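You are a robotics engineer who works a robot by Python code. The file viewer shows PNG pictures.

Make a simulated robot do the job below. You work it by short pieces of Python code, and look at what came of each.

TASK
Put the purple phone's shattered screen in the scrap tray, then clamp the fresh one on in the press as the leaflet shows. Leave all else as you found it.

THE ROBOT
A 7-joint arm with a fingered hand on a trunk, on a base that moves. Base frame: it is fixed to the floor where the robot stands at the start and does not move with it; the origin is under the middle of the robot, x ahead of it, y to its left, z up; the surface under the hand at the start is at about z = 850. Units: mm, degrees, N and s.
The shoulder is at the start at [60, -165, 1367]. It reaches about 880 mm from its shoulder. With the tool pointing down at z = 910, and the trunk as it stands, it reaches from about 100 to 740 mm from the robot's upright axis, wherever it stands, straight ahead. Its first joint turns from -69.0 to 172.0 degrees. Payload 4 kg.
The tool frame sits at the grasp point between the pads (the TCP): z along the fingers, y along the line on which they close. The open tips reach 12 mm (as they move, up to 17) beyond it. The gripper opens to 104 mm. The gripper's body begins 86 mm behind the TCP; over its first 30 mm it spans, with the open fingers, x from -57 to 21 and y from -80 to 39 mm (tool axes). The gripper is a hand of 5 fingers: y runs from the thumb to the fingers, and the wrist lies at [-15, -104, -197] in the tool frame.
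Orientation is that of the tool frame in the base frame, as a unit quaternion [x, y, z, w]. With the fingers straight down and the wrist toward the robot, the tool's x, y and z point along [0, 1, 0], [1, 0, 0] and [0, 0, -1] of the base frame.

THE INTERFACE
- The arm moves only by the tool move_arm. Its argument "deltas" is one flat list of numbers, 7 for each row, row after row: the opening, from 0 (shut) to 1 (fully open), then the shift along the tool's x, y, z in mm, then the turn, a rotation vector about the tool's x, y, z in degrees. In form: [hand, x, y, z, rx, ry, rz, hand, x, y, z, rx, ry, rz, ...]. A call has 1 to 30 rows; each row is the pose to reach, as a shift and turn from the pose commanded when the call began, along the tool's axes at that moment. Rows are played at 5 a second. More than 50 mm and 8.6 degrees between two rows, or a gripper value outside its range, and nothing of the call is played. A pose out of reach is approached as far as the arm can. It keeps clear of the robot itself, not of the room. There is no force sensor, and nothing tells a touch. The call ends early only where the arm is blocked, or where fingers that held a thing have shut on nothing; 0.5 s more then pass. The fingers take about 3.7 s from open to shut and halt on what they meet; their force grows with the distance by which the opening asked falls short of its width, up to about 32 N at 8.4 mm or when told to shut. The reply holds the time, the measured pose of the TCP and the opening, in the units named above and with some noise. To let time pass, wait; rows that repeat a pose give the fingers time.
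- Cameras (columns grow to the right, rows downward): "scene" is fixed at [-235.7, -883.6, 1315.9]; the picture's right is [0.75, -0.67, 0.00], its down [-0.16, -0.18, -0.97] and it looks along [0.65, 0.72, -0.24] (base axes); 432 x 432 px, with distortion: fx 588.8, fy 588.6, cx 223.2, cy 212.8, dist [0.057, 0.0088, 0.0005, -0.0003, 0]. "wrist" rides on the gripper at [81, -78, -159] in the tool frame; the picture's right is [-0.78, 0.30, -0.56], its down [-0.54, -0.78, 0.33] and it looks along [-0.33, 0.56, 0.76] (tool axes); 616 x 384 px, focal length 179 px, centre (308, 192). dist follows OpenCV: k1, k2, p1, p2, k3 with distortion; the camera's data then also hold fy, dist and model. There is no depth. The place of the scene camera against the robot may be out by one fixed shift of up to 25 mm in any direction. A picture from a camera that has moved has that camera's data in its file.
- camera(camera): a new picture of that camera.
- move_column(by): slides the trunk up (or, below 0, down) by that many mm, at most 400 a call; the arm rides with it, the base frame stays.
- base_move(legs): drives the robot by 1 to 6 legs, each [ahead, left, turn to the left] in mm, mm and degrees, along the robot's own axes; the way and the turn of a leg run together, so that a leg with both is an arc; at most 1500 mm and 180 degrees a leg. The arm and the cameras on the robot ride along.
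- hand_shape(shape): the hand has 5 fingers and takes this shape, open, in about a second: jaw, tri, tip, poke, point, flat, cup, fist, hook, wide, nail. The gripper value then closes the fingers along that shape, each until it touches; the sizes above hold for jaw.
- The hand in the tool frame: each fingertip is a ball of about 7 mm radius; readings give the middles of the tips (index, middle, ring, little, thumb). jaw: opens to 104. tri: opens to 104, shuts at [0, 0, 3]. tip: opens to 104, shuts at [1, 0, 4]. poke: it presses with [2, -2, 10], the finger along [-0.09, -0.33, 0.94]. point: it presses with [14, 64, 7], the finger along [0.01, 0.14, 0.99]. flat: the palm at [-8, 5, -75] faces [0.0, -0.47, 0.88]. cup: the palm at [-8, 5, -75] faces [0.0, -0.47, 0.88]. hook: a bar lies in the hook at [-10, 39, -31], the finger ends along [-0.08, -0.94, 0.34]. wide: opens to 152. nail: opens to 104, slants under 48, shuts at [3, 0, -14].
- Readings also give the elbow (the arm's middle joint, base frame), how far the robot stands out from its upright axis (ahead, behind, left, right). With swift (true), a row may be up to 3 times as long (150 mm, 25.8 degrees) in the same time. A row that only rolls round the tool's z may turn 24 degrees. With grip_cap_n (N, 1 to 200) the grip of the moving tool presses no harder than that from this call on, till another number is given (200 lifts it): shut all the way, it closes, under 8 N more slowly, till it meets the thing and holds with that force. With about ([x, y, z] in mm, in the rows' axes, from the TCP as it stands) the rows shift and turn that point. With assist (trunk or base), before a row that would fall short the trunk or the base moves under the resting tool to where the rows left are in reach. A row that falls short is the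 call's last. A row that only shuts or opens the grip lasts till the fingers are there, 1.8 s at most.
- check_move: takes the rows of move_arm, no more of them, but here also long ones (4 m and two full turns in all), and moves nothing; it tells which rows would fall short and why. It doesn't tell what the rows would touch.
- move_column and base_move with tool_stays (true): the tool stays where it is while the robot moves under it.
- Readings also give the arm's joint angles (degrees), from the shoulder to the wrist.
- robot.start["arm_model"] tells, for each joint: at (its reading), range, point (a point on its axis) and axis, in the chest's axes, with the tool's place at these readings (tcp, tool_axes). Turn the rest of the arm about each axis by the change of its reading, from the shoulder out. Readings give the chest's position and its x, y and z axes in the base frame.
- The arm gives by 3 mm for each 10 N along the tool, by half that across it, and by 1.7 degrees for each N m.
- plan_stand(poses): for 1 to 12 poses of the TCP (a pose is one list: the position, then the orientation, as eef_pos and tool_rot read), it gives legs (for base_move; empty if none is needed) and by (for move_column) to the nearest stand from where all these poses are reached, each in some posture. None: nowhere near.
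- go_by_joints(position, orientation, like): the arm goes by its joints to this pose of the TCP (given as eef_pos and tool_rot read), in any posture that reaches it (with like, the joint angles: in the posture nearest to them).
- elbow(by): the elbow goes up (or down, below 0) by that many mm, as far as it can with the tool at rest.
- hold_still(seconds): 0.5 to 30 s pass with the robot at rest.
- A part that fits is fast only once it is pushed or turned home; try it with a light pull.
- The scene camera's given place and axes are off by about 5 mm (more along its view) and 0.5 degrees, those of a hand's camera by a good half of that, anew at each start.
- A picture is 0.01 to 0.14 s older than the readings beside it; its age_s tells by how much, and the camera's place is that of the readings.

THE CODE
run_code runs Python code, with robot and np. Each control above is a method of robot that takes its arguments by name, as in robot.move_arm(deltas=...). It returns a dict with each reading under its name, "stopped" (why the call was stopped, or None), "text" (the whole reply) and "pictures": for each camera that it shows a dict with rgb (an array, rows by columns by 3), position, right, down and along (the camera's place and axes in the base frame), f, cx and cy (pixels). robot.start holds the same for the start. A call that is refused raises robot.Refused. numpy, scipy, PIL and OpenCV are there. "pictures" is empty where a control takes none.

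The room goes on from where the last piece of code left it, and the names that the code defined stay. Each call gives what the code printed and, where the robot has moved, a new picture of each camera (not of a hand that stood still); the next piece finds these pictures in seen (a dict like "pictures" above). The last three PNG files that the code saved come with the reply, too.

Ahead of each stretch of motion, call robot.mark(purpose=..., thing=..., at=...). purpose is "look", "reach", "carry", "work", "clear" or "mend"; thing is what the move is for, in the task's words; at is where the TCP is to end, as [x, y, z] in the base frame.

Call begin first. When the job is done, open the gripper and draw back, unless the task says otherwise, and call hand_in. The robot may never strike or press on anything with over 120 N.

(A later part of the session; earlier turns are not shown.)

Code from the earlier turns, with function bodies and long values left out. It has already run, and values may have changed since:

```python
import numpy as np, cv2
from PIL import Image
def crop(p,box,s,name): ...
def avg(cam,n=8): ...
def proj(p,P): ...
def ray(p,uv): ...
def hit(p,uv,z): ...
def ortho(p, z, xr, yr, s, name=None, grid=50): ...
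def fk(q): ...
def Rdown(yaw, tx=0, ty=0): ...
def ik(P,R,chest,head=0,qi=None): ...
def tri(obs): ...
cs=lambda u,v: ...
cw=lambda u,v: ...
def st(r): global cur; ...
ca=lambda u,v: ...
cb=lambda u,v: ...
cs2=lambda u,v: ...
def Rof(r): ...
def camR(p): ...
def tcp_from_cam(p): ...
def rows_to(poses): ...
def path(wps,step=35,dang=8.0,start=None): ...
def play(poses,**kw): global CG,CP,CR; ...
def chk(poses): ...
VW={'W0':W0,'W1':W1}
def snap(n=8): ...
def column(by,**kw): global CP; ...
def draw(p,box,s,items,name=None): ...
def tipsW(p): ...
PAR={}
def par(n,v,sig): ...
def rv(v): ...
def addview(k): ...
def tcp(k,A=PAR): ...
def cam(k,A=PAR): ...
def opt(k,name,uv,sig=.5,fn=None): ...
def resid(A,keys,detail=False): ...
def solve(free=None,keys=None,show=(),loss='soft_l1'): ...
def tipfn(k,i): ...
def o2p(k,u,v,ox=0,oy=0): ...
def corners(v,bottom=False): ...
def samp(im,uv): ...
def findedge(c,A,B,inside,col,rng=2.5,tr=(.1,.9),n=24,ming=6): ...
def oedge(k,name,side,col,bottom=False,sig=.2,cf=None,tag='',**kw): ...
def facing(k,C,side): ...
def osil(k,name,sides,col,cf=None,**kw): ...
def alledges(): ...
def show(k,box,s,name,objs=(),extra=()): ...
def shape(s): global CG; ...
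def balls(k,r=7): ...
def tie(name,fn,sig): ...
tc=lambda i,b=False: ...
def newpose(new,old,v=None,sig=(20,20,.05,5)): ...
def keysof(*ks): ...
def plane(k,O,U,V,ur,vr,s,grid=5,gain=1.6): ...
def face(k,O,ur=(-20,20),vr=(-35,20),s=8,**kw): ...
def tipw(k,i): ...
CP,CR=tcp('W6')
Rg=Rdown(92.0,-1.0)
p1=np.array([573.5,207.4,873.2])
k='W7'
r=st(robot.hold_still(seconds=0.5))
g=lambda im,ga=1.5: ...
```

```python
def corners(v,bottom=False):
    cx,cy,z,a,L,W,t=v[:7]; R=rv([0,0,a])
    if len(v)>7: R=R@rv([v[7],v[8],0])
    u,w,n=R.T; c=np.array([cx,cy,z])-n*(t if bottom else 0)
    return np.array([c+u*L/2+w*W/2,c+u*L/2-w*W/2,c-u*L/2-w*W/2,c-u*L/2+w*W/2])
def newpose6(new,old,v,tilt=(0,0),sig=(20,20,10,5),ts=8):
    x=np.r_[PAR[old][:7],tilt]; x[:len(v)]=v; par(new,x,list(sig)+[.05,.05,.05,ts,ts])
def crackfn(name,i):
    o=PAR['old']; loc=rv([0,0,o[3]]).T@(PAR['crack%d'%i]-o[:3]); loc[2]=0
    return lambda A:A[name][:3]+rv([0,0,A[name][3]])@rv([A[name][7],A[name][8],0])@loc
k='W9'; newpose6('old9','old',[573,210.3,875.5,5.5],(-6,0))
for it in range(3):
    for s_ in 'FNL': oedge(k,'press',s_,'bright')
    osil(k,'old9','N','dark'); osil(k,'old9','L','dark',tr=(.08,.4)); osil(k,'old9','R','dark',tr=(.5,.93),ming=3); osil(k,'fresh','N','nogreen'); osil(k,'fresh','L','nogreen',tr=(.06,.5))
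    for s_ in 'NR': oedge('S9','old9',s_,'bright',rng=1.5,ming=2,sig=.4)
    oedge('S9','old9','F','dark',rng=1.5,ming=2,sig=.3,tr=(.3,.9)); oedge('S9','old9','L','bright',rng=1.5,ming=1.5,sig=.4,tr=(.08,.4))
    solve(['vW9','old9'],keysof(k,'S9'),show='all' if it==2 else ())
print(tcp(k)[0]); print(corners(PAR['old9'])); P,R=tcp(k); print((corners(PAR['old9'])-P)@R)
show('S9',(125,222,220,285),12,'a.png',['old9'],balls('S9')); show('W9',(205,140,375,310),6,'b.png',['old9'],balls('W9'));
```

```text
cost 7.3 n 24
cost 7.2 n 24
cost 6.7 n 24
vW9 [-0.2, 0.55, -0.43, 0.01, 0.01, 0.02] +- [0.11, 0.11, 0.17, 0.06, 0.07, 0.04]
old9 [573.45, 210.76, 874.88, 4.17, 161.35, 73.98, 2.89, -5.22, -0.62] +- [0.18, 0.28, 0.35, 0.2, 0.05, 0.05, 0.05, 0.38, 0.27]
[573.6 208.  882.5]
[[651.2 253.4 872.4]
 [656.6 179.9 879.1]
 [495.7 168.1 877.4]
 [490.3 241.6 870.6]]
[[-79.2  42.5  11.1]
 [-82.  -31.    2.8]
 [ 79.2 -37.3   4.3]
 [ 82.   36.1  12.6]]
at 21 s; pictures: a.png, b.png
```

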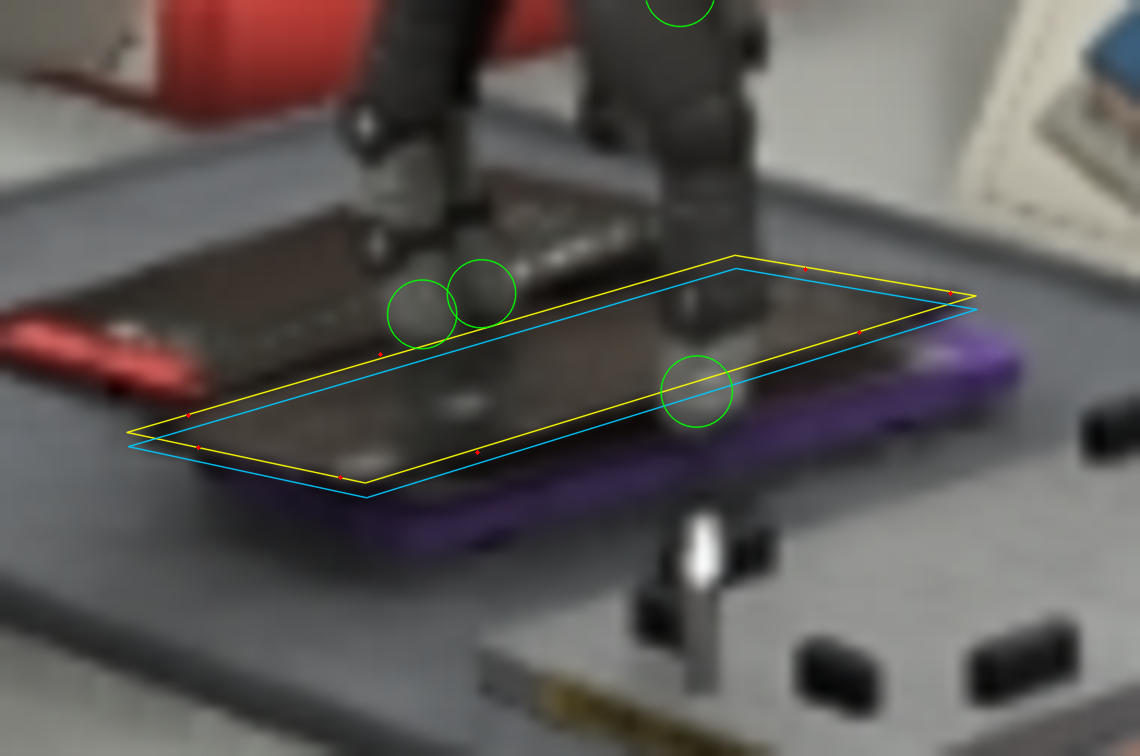

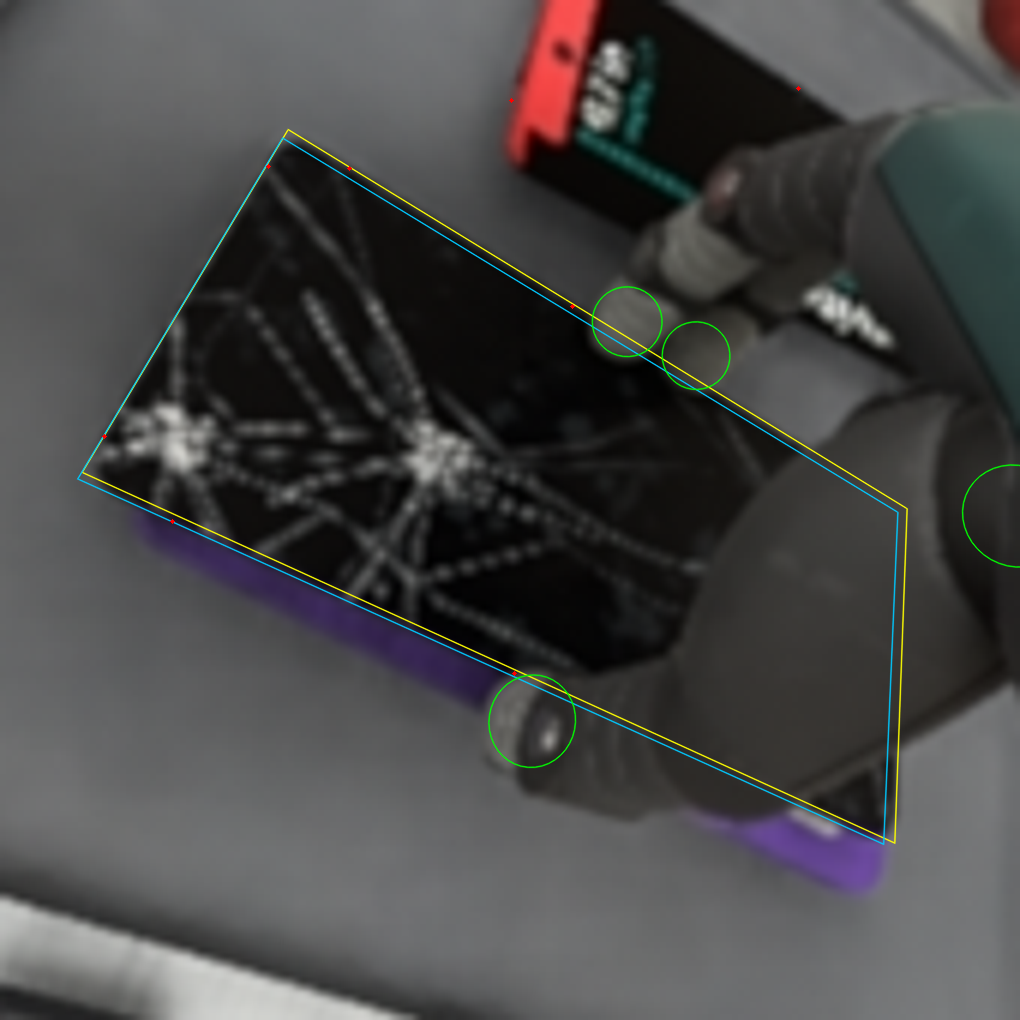

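```python
def poseof(v):
    R=rv([0,0,v[3]])
    if len(v)>7: R=R@rv([v[7],v[8],0])
    return np.array(v[:3],float),R
def handfor(k,name,P,yaw,tilt=(0,0),cmd=True):
    # commanded hand pose that brings the part, as held in view k, to pose (P,yaw)
    Po,Ro=poseof(PAR[name]); D=rv([0,0,yaw])@rv([tilt[0],tilt[1],0])@Ro.T
    Ph,Rh=tcp(k); Pn=np.array(P)+D@(Ph-Po)
    return (Pn+(VW[k]['CP']-Ph),D@VW[k]['CR']) if cmd else (Pn,D@Rh)
a=handfor('W9','old9',(558,207,875.5),3.5,(-3,0)); b=handfor('W9','old9',(515,204.6,872.5),2.5); c=handfor('W9','old9',(515,204.6,869.8),2.5)
print(a[0],b[0],c[0])
robot.mark(purpose='mend',thing="shattered screen",at=c[0].round(1).tolist())
play(path([(a[0],a[1],None,9),(b[0],b[1],None,12),(c[0],c[1],None,2)]))
w,s=snap(); addview('W10')
show('S10',(110,205,230,290),10,'a.png',[]); show('W10',(205,140,395,330),5,'b.png',['phone'],balls('W10'));
```

```text
[558.1 203.3 882.7] [515.1 200.6 879.5] [515.1 200.6 876.8]
t 21.6 pos [539.8, 202.9, 882.5] rot [-0.007, 0.999, 0.039, -0.006] w 55.7 stopped stopped in row 4: the held thing left the tool; the commanded pose is now the measured one
  q [29.1, 65.2, -39.3, 95.6, 107.5, -70.4, -74.0] base [78.0, 419.8, 4.5] chest [76.2, 417.1, 1236.2]
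  rows 8 meas-cmd [24.7  2.3  5.7] [-1.72, -0.17, 0.48]
  tips [[8.5, 35.1, 4.1], [-8.7, 37.1, 4.1], [-25.8, -7.3, -56.0], [-35.7, -9.1, -61.9], [0.0, -36.4, 3.2]]
time: 21.6
eef_pos: [539.8, 202.9, 882.5]
tool_rot: [-0.007, 0.999, 0.039, -0.006]
grip_width: 55.7
shape: tri
fingertips: [[8.5, 35.1, 4.1], [-8.7, 37.1, 4.1], [-25.8, -7.3, -56.0], [-35.7, -9.1, -61.9], [0.0, -36.4, 3.2]]
joint angles: [29.1, 65.2, -39.3, 95.6, 107.5, -70.4, -74.0]
elbow: [262.3, -32.4, 1108.8]
joints allow a turn about the tool's z of: [200.0, -130.0]
trunk travel left (down, up): [-731.0, 179.0]
robot x, y, heading: [78.0, 419.8, 4.5]
stands out: [509.0, 240.0, 240.0, 546.0]
chest position: [76.2, 417.1, 1236.2]
chest axes: [[0.9965, 0.0841, -0.0014], [-0.0841, 0.9964, 0.0037], [0.0017, -0.0035, 1.0]]
stopped in row 4: the held thing left the tool; the commanded pose is now the measured one
view 10
at 22 s; pictures: scene, wrist, a.png, b.png
```

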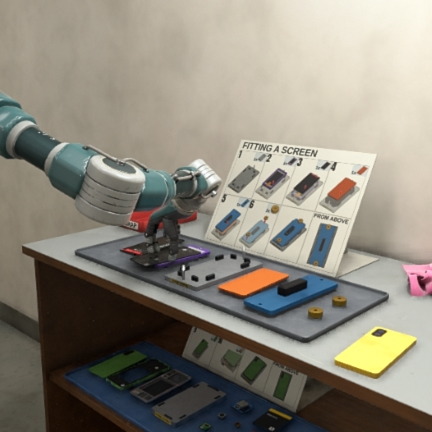

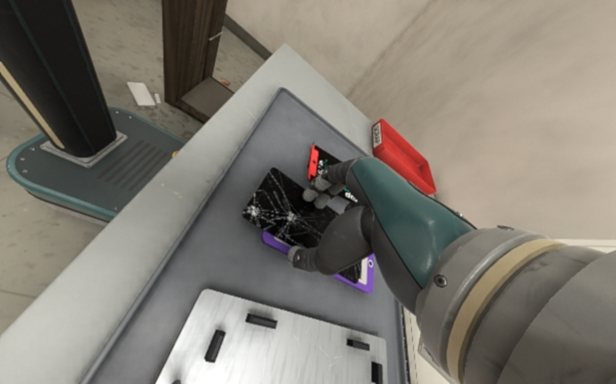

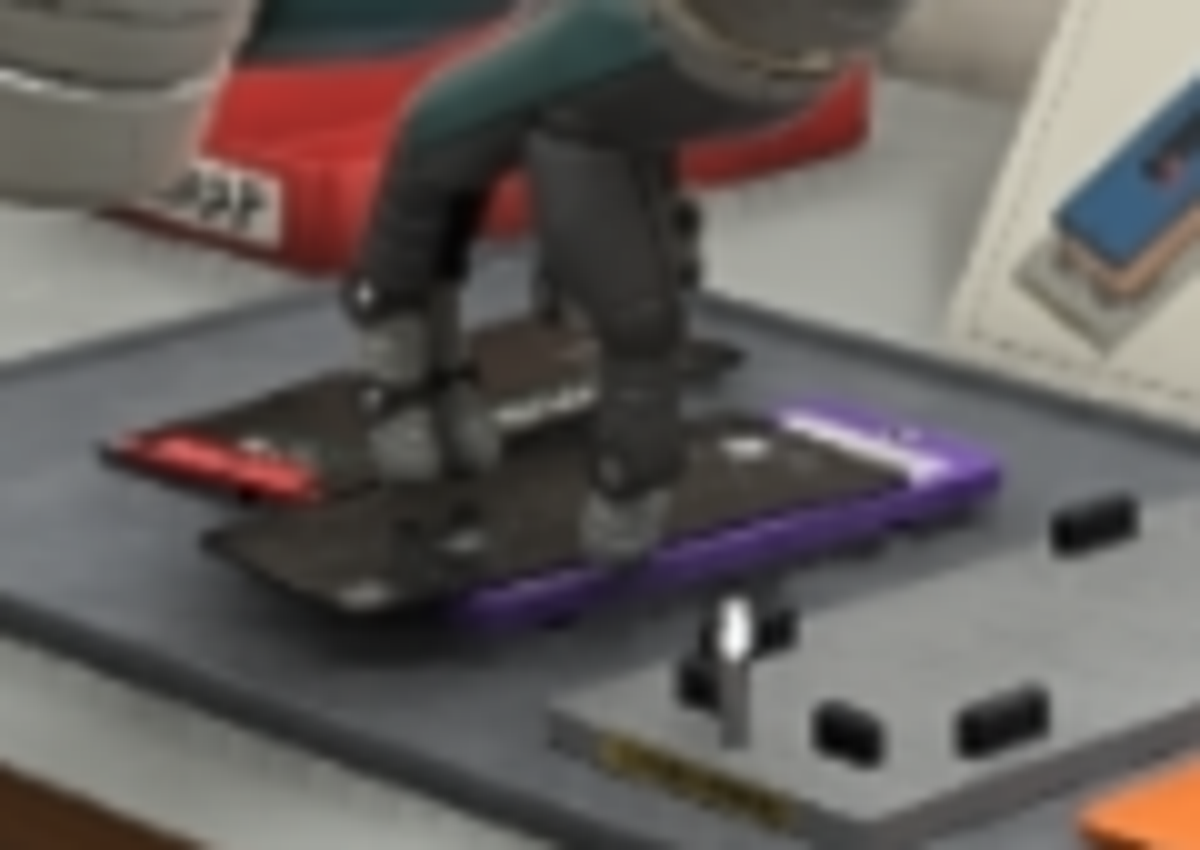

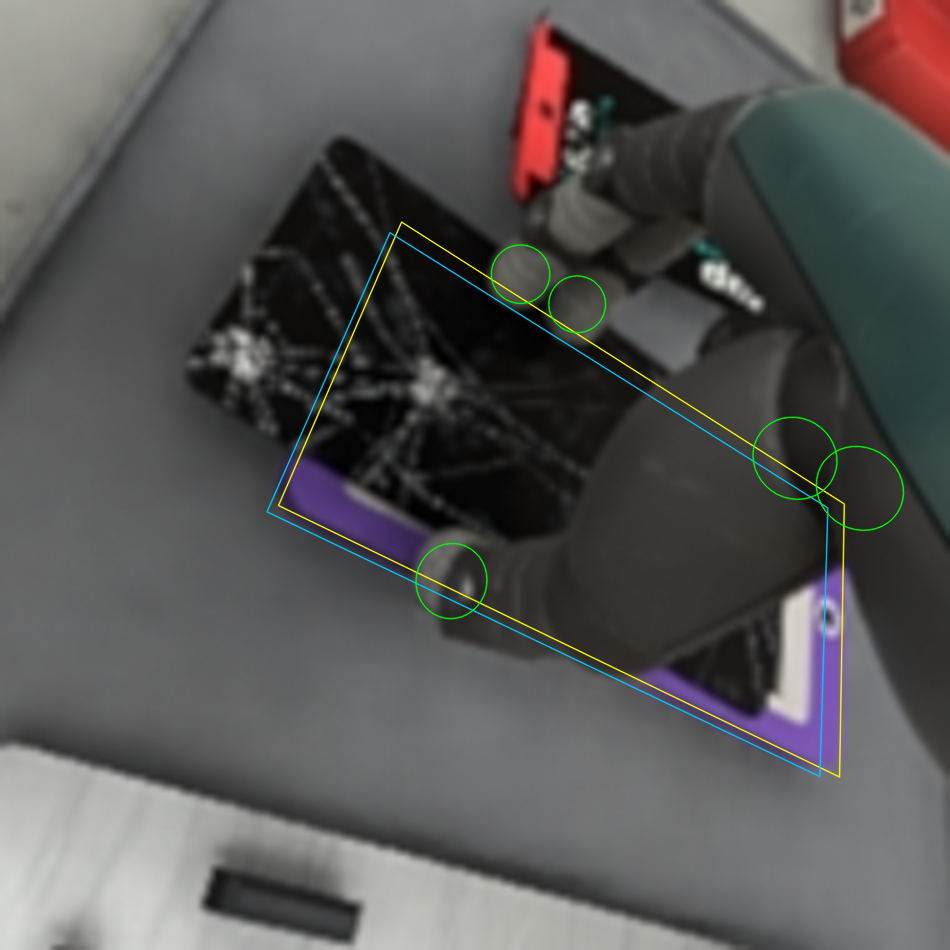

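```python
k='W10'; newpose('old10','old',[557,214.5,869.41,-1])
for it in range(3):
    for s_ in 'FNL': oedge(k,'press',s_,'bright')
    osil(k,'old10','N','dark',rng=4); osil(k,'old10','L','dark',tr=(.06,.25),rng=4); osil(k,'old10','R','dark',tr=(.05,.95),ming=3,rng=4,n=40); osil(k,'fresh','N','nogreen'); osil(k,'fresh','L','nogreen',tr=(.06,.4))
    osil(k,'phone','R','purple',sig=.3); osil(k,'phone','F','purple',sig=.3,tr=(.4,.9))
    solve(['vW10','old10'],keysof(k),show='all' if it==2 else ())
print(tcp(k)[0]); print(corners(PAR['old10'])); print(corners(PAR['phone']))
ortho(cam(k),868,(450,680),(130,300),4.5,'a.png',grid=10); show('W10',(205,140,395,330),5,'b.png',['old10']);
```

```text
cost 17.8 n 20
cost 17.1 n 20
cost 17.3 n 20
vW10 [0.1, -0.83, -0.45, -0.08, -0.03, 0.2] +- [0.13, 0.12, 0.2, 0.07, 0.07, 0.05]
old10 [558.1, 213.07, 869.41, -2.02, 161.35, 73.97, 2.89] +- [0.2, 0.2, 0.05, 0.13, 0.05, 0.05, 0.05]
[540.6 202.4 881.8]
[[640.  247.2 869.4]
 [637.4 173.3 869.4]
 [476.2 179.  869.4]
 [478.8 252.9 869.4]]
[[665.2 247.2 866.5]
 [667.2 172.2 866.5]
 [505.2 168.  866.5]
 [503.3 243.  866.5]]
at 22 s; pictures: a.png, b.png
```

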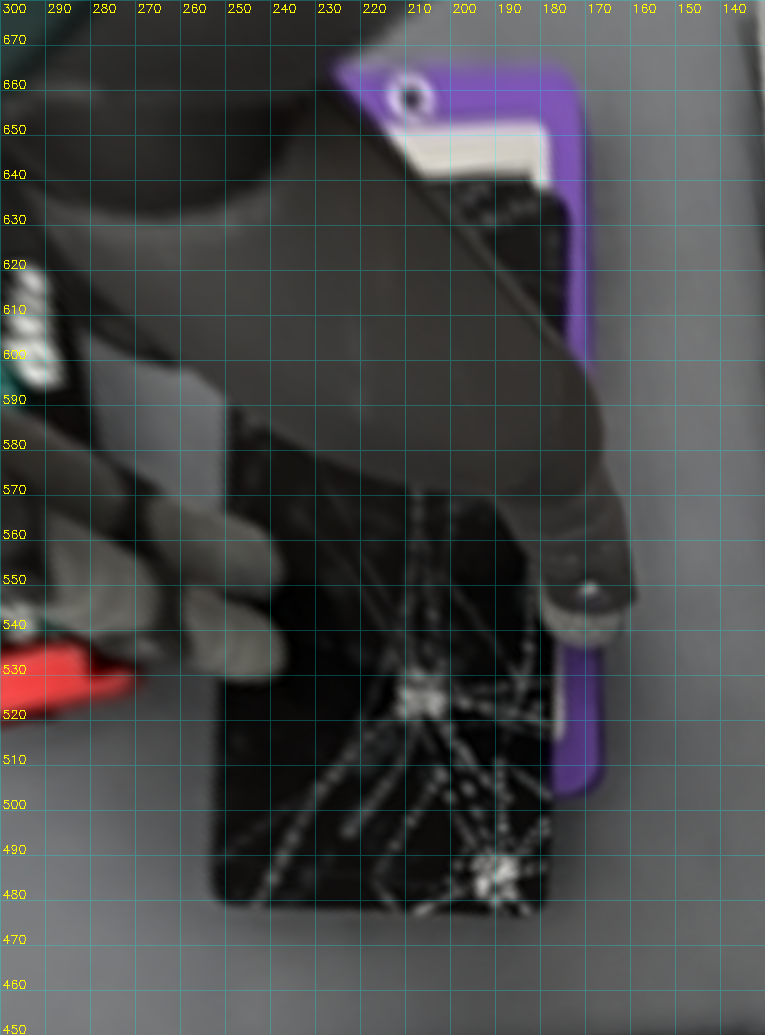

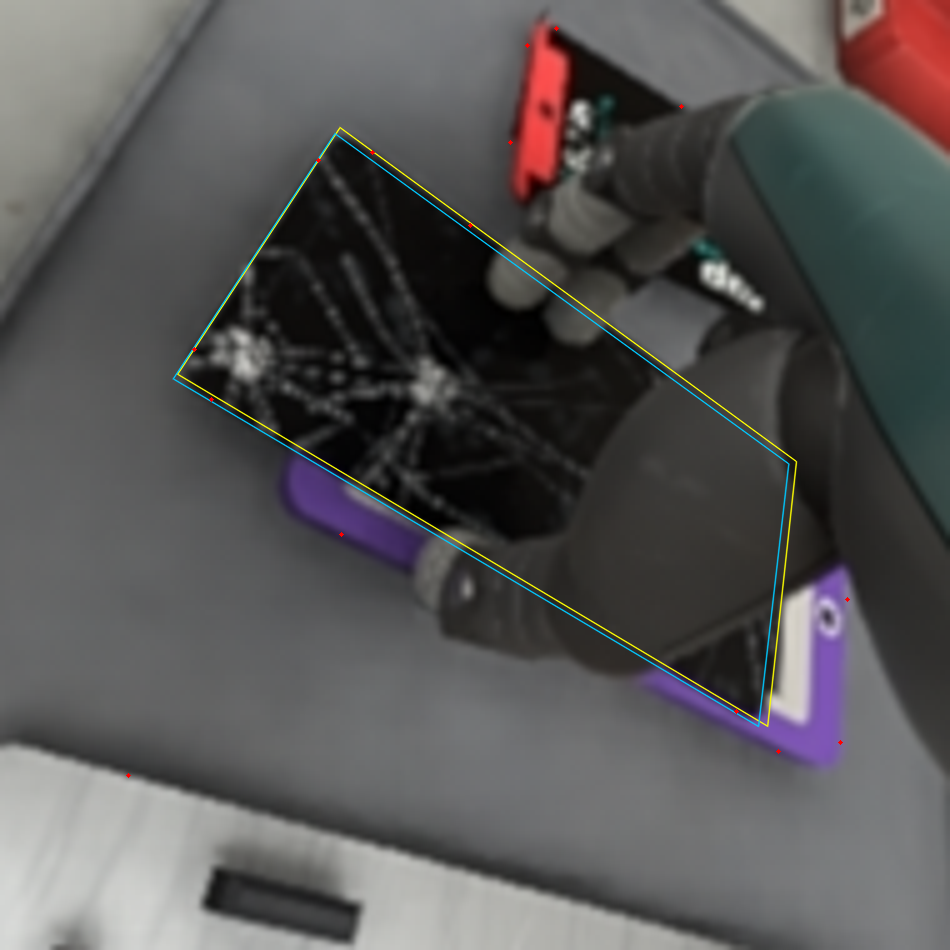

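```python
CP,CR=tcp('W10')
robot.mark(purpose='mend',thing="shattered screen",at=[493,215.6,870.6])
Rg=Rdown(88.0,-1.0); p1=np.array([493,215.6,870.6])
pp=path([(CP+[-8,3,3],None,0.65),((505,213,885),Rg,0.87,6),(p1+[0,0,9],Rg,0.87,8),(p1,Rg,0.87,5)])+[(p1,Rg,0.55),(p1,Rg,0.55)]
play(pp,grip_cap_n=7)
w,s=snap(); addview('W11')
show('S11',(100,215,220,300),10,'a.png',[]); show('W11',(225,140,415,330),5,'b.png',['phone'],balls('W11'));
```

```text
t 25.4 pos [492.7, 215.8, 870.0] rot [0.019, 1.0, 0.008, 0.001] w 69.9 stopped None
  q [21.8, 71.9, -40.1, 108.4, 102.8, -59.7, -65.6] base [78.0, 419.8, 4.5] chest [76.4, 417.2, 1236.2]
  rows 12 meas-cmd [-0.3  0.2 -0.6] [-0.08, -0.09, -0.18]
  tips [[9.1, 41.0, 4.8], [-8.8, 40.5, 3.3], [-24.8, -6.9, -62.3], [-36.6, -7.0, -67.7], [-0.2, -43.7, 3.1]]
view 11
at 25 s; pictures: scene, wrist, a.png, b.png
```

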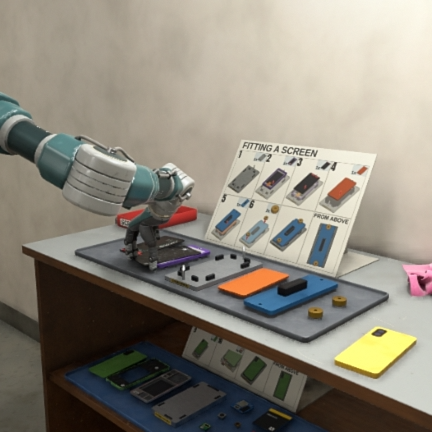

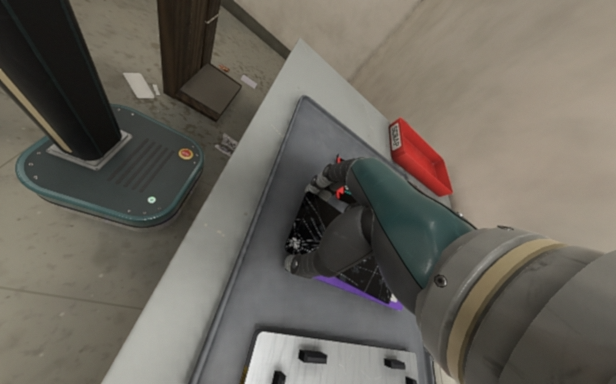

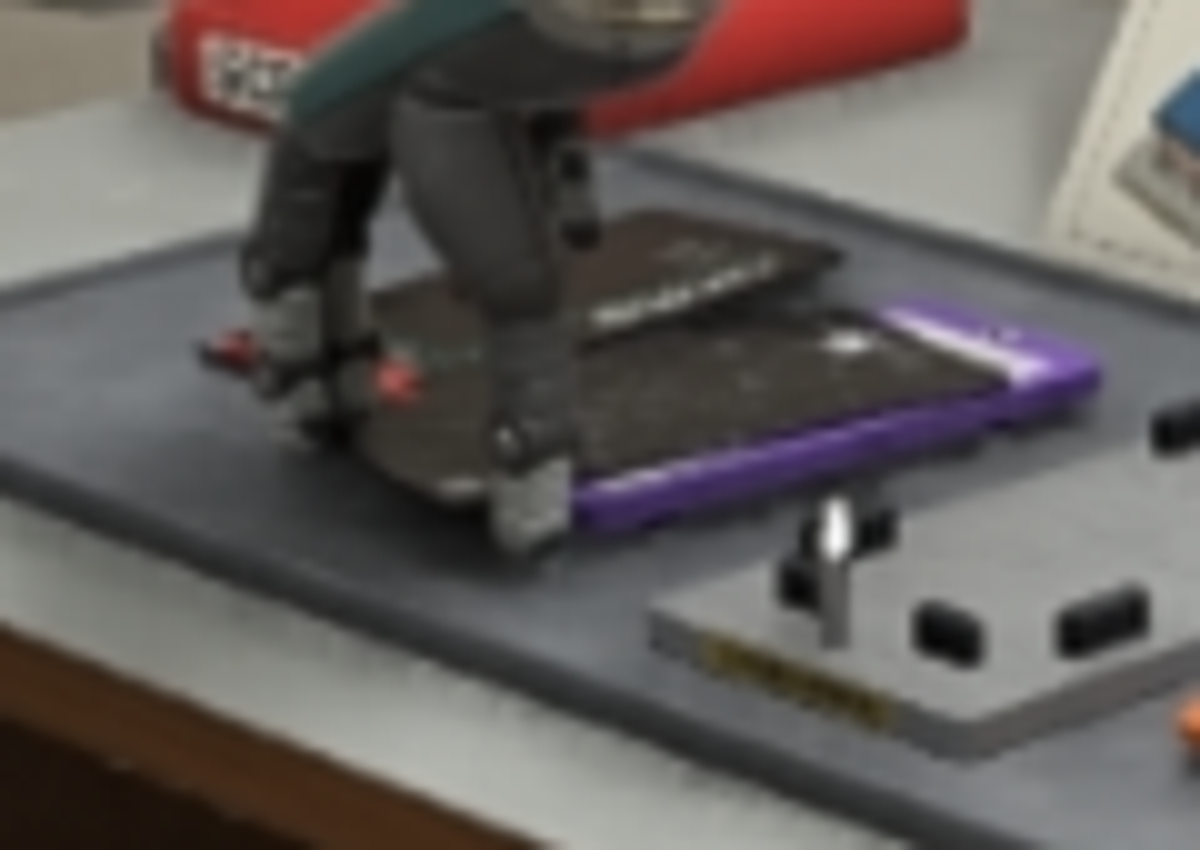

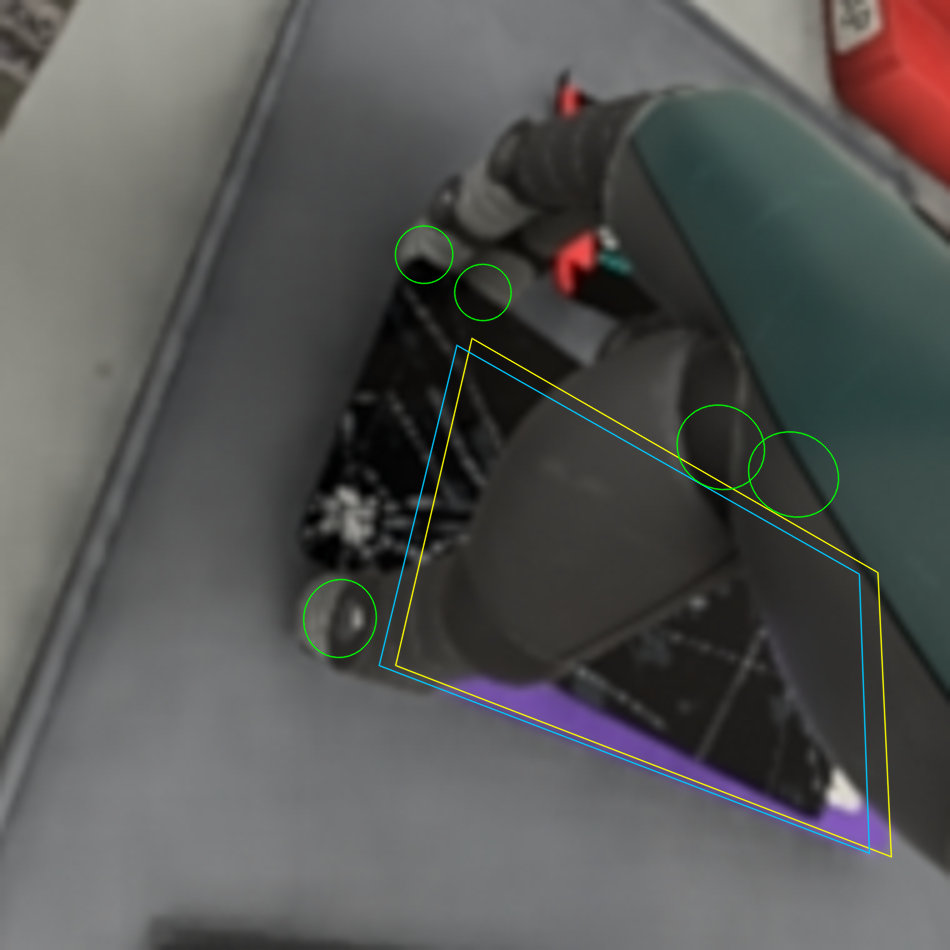

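```python
b=handfor('W11','old10',(537,208,871.0),0); c=handfor('W11','old10',(516,205.6,871.0),1.5)
print(b[0],c[0])
robot.mark(purpose='mend',thing="shattered screen",at=c[0].round(1).tolist())
play(path([(b[0],b[1],None,8),(c[0],c[1],None,8)]))
w,s=snap(); addview('W12')
show('S12',(100,215,220,300),10,'a.png',[]); show('W12',(225,140,415,330),5,'b.png',['phone'],balls('W12'));
```

```text
[471.8 208.2 872.2] [450.9 204.1 872.2]
t 27.0 pos [451.4, 205.7, 872.9] rot [-0.01, 1.0, 0.009, -0.002] w 69.4 stopped None
  q [15.5, 79.4, -39.3, 113.9, 107.9, -55.3, -71.4] base [78.0, 419.8, 4.5] chest [76.5, 417.3, 1236.2]
  rows 6 meas-cmd [0.5 1.6 0.7] [0.03, 0.22, -0.38]
  tips [[7.7, 42.5, 4.4], [-8.8, 40.5, 3.3], [-24.9, -4.0, -66.4], [-36.6, -6.2, -70.9], [0.2, -42.2, 2.8]]
view 12
at 27 s; pictures: scene, wrist, a.png, b.png
```

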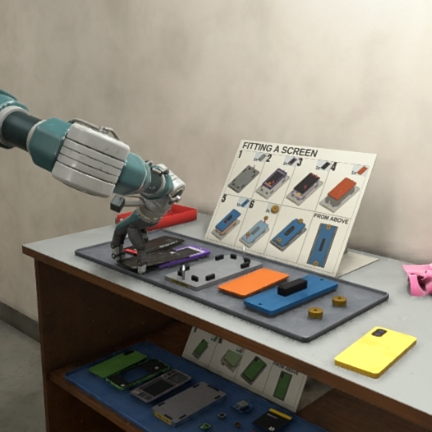

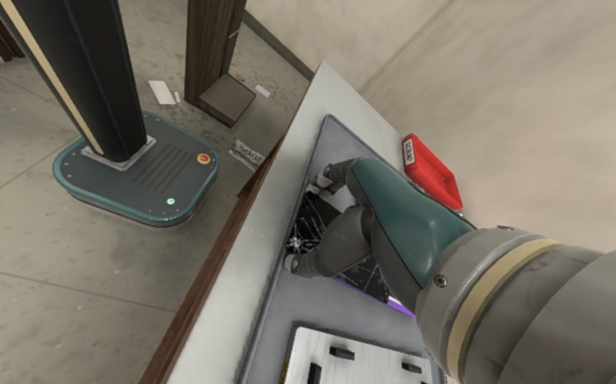

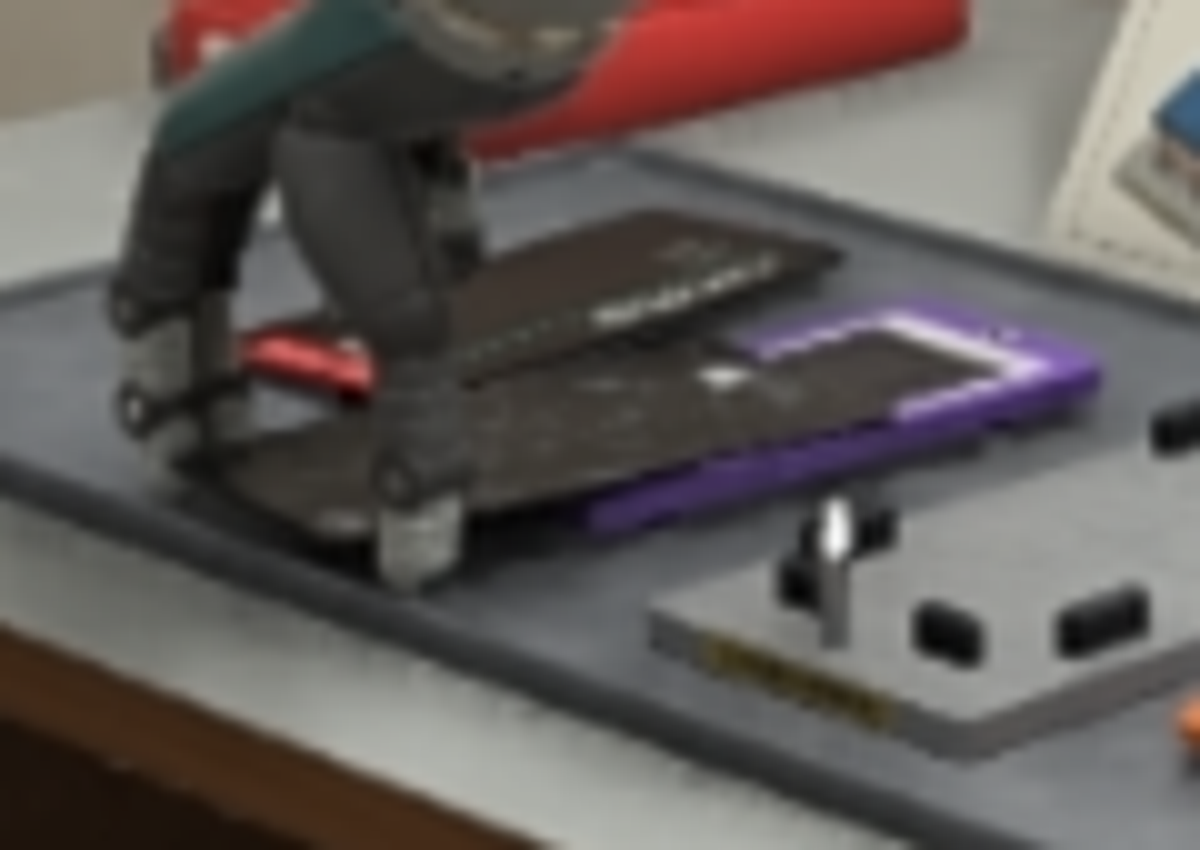

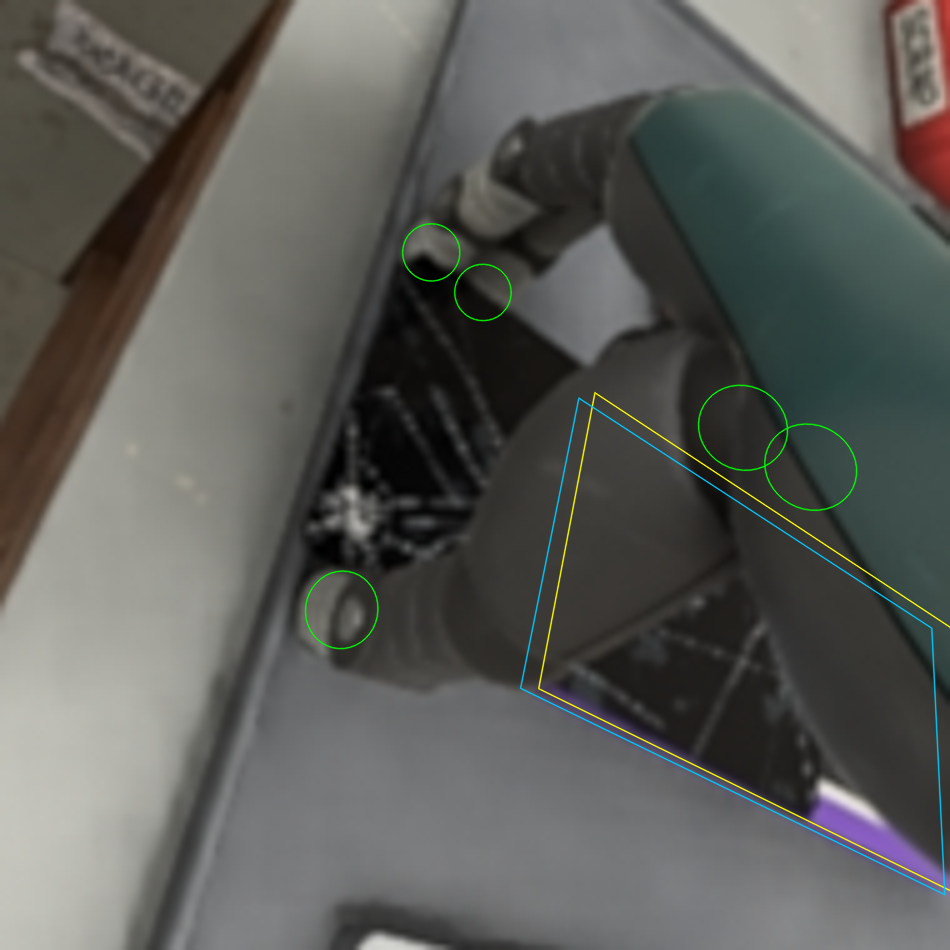

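```python
Rg=CR.copy(); p0=CP+[0,0,-2.0]; p1=np.array([492.6,205.4,869.8])
robot.mark(purpose='mend',thing="shattered screen",at=p1.tolist())
pp=[(p0,Rg,0.55),(p0,Rg,0.84)]+path([(p1,Rg,0.84,14)],start=(p0,Rg,0.84))+[(p1,Rg,0.84),(p1,Rg,0.55),(p1,Rg,0.55)]
play(pp,grip_cap_n=10)
robot.mark(purpose='carry',thing="shattered screen",at=[735,539,864])
if not cur['stopped'] and cur['grip_width']>66:
    play(path([(p1+[0,0,6],Rg,0.55,3),(p1+[12,0,18],Rg,0.55,9)]))
w,s=snap(); addview('W13')
show('S13',(100,215,220,300),10,'a.png',[]); show('W13',(215,140,405,330),5,'b.png',['phone'],balls('W13'));
for n,uv in [('newspaper',(229,151)),('newspaper',(237,140)),('newspaper',(254,171)),('newspaper',(263,160)),('door/cab',(185,108)),('cab',(231,127)),('cab',(256,95)),('paper',(160,104)),('paper',(178,103)),('table foot',(237,196))]: print(n,hit(cam('W12'),uv,0))
crop(VW['W12'],(30,0,330,240),4,'c.png')
```

```text
t 30.7 pos [492.7, 206.9, 869.5] rot [-0.011, 1.0, 0.009, -0.003] w 61.1 stopped None
  q [21.6, 71.6, -39.1, 106.2, 104.9, -63.2, -70.8] base [78.0, 419.8, 4.5] chest [76.4, 417.2, 1236.2]
  rows 8 meas-cmd [ 0.1  1.5 -0.3] [0.03, 0.33, -0.26]
  tips [[8.7, 39.2, 3.4], [-8.3, 33.0, 3.9], [-24.9, -8.7, -62.2], [-36.7, -8.2, -66.7], [0.5, -39.1, 3.1]]
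view 13
newspaper [208.3 810.5   0. ]
newspaper [201.3 918.6   0. ]
newspaper [399.8 789.3   0. ]
newspaper [408.6 906.3   0. ]
door/cab [-124.9  890.4    0. ]
cab [121.7 979.2   0. ]
cab [  89.7 1399.5    0. ]
paper [-211.4  814.4    0. ]
paper [-166.7  891.2    0. ]
table foot [399.  577.9   0. ]
at 31 s; pictures: scene, wrist, a.png, b.png, c.png
```

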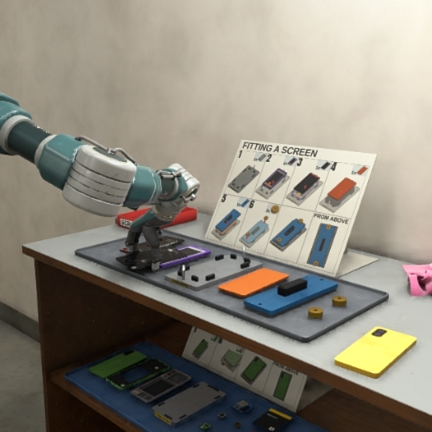

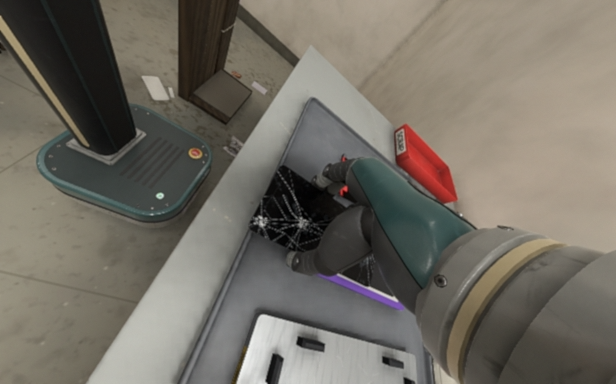

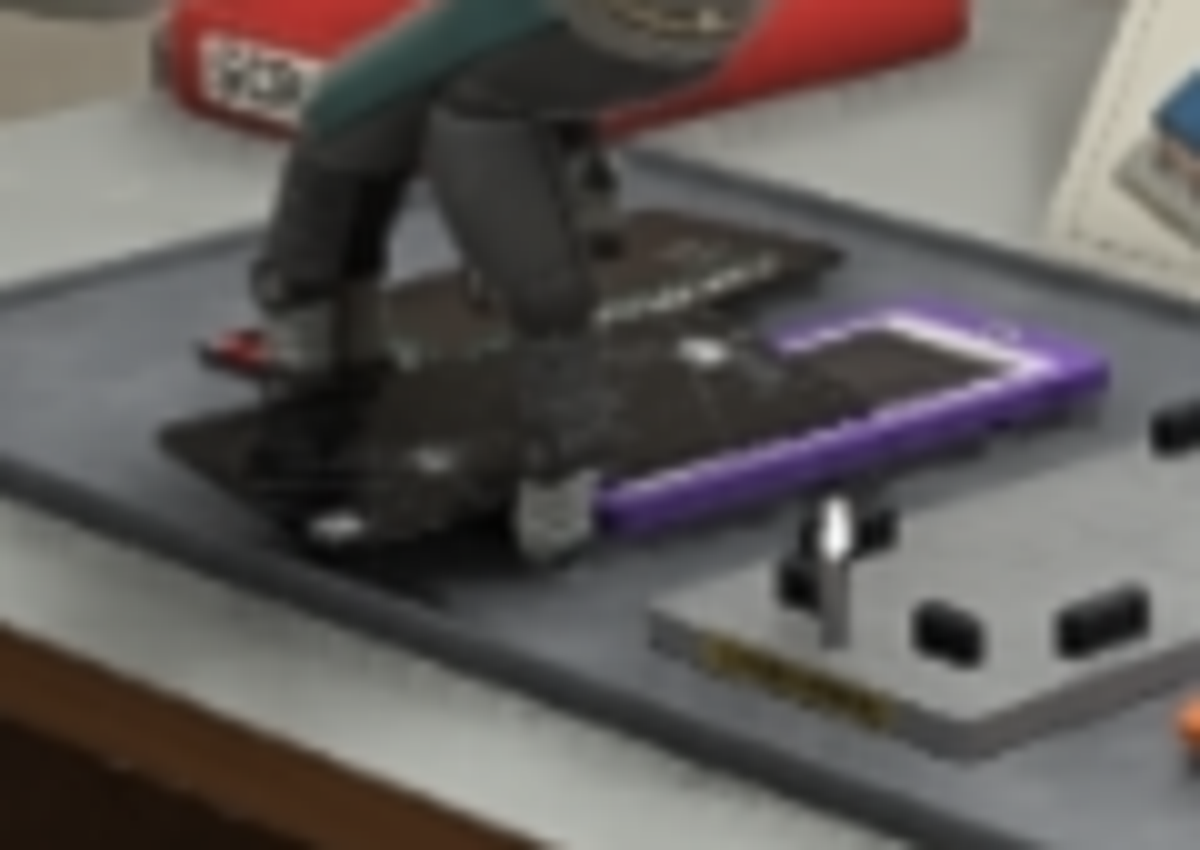

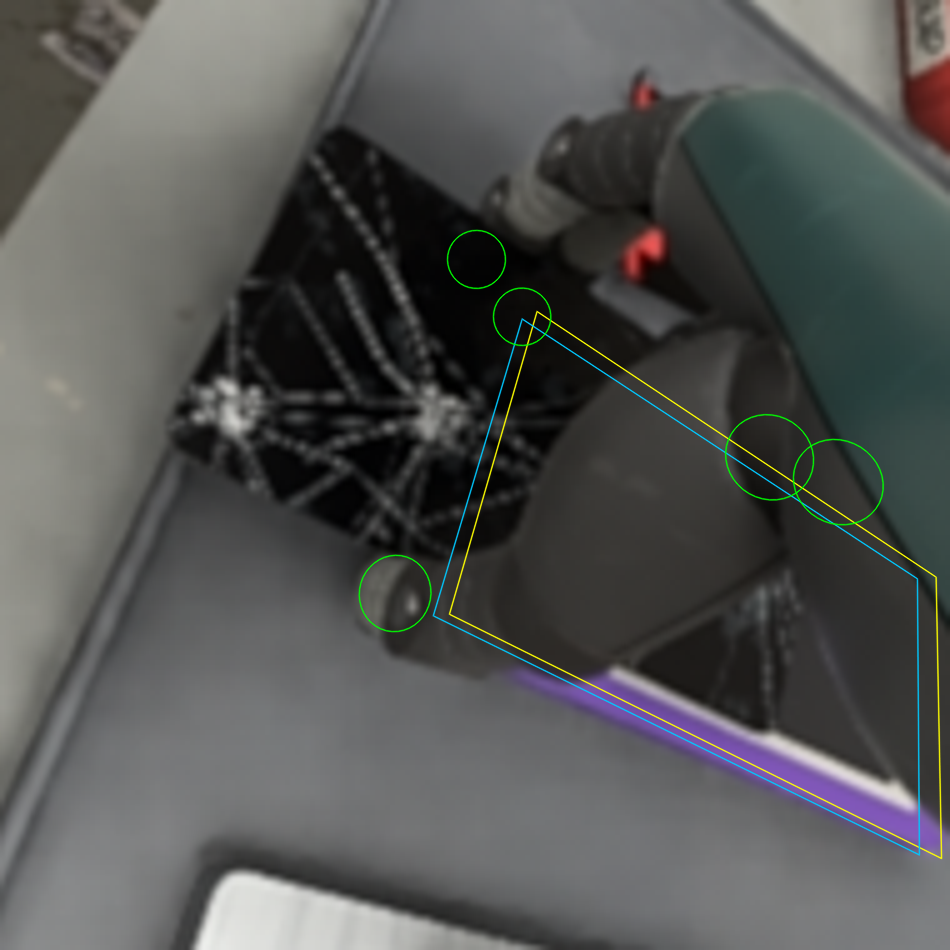

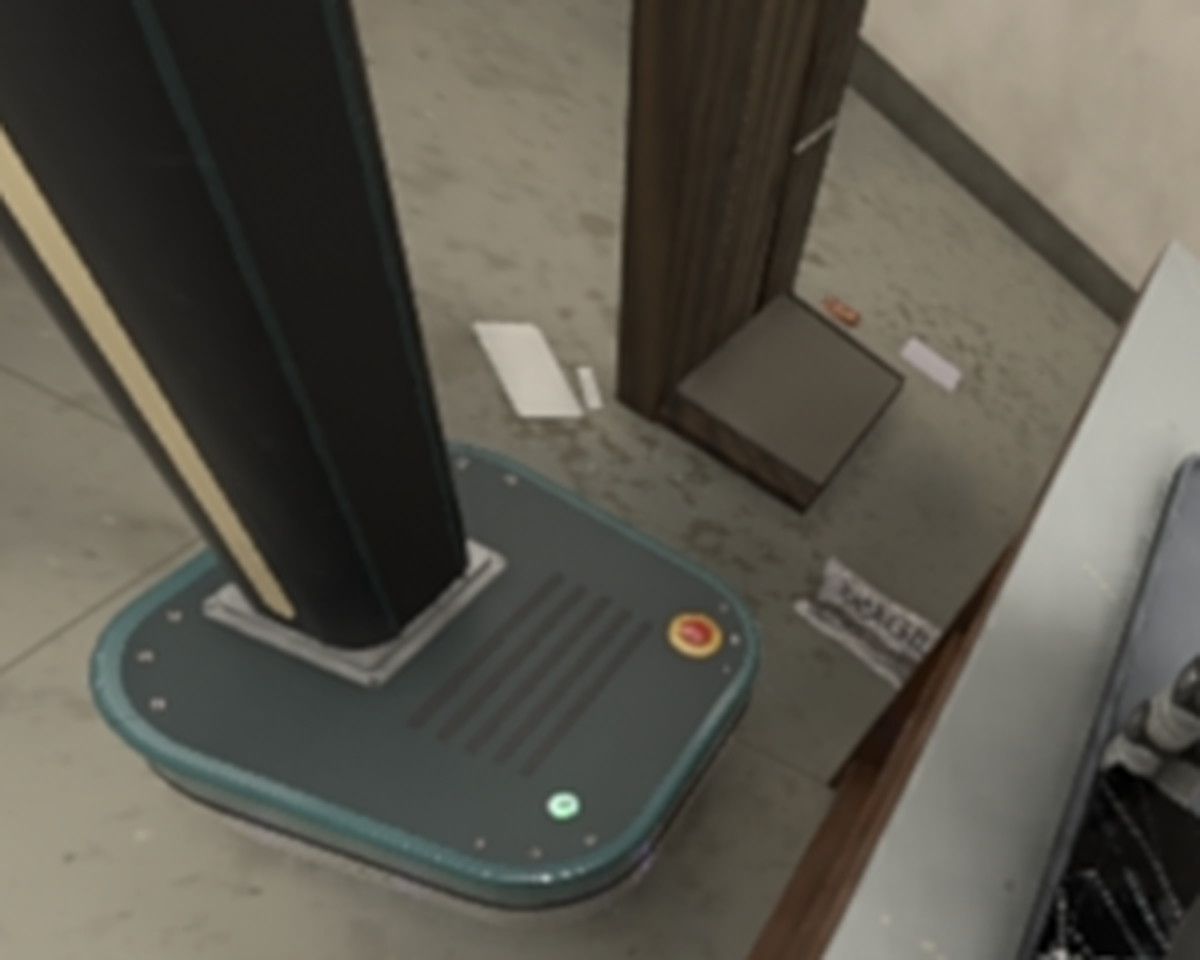

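```python
k='W13'; newpose6('old13','old',[516,211,873.5,0],(7,0))
def fitold(k,nm,show_=True):
    s_k='S'+k[1:]
    for it in range(3):
        for s_ in 'NL': oedge(k,'press',s_,'bright')
        osil(k,nm,'N','dark',rng=4); osil(k,nm,'L','dark',tr=(.06,.27),rng=4); osil(k,nm,'R','dark',tr=(.7,.95),ming=3,rng=4)
        oedge(s_k,nm,'N','dark',bottom=True,rng=2,ming=2,sig=.4,tr=(.4,.9)); oedge(s_k,nm,'L','dark',rng=2,ming=1.5,sig=.3,tr=(.04,.2))
        solve(['v'+k,nm],keysof(k,s_k),show='all' if it==2 else ())
    P,R=tcp(k); print(P); print((corners(PAR[nm])-P)@R)
fitold('W13','old13')
show('S13',(100,215,220,300),10,'c.png',['old13'],balls('S13'))
robot.mark(purpose='carry',thing="shattered screen",at=[735,539,864])
play(path([(p1+[0,1,8],Rg,0.55,4),(p1+[4,1,14],Rg,0.55,7),(p1+[30,1,19],Rg,0.55,13)]))
w,s=snap(); addview('W14')
show('S14',(100,215,220,300),10,'a.png',[]); show('W14',(215,140,405,330),5,'b.png',['phone'],balls('W14'));
```

```text
cost 1.2 n 14
cost 0.8 n 14
cost 0.7 n 14
vW13 [0.04, -0.06, 0.03, 0.0, 0.0, 0.04] +- [0.21, 0.13, 0.36, 0.08, 0.08, 0.06]
old13 [516.19, 210.2, 873.76, 2.98, 161.35, 73.98, 2.89, 9.4, 2.57] +- [0.28, 0.85, 2.03, 0.4, 0.05, 0.05, 0.05, 1.44, 1.17]
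[492.3 205.9 869.7]
[[-103.5   43.1   -6.2]
 [-105.5  -30.1    4.4]
 [  55.7  -35.3   -2. ]
 [  57.6   37.8  -12.7]]
t 32.9 pos [522.9, 206.9, 889.5] rot [-0.012, 1.0, 0.008, -0.001] w 59.9 stopped None
  q [27.3, 67.9, -38.5, 102.3, 103.8, -69.0, -69.2] base [78.0, 419.8, 4.5] chest [76.7, 417.3, 1236.2]
  rows 8 meas-cmd [0.3 0.5 0.7] [-0.08, 0.1, -0.15]
  tips [[8.3, 38.3, 4.0], [-8.2, 33.8, 2.8], [-25.2, -4.7, -65.2], [-36.8, -6.2, -71.8], [0.5, -39.1, 3.1]]
view 14
at 33 s; pictures: scene, wrist, c.png, a.png, b.png
```

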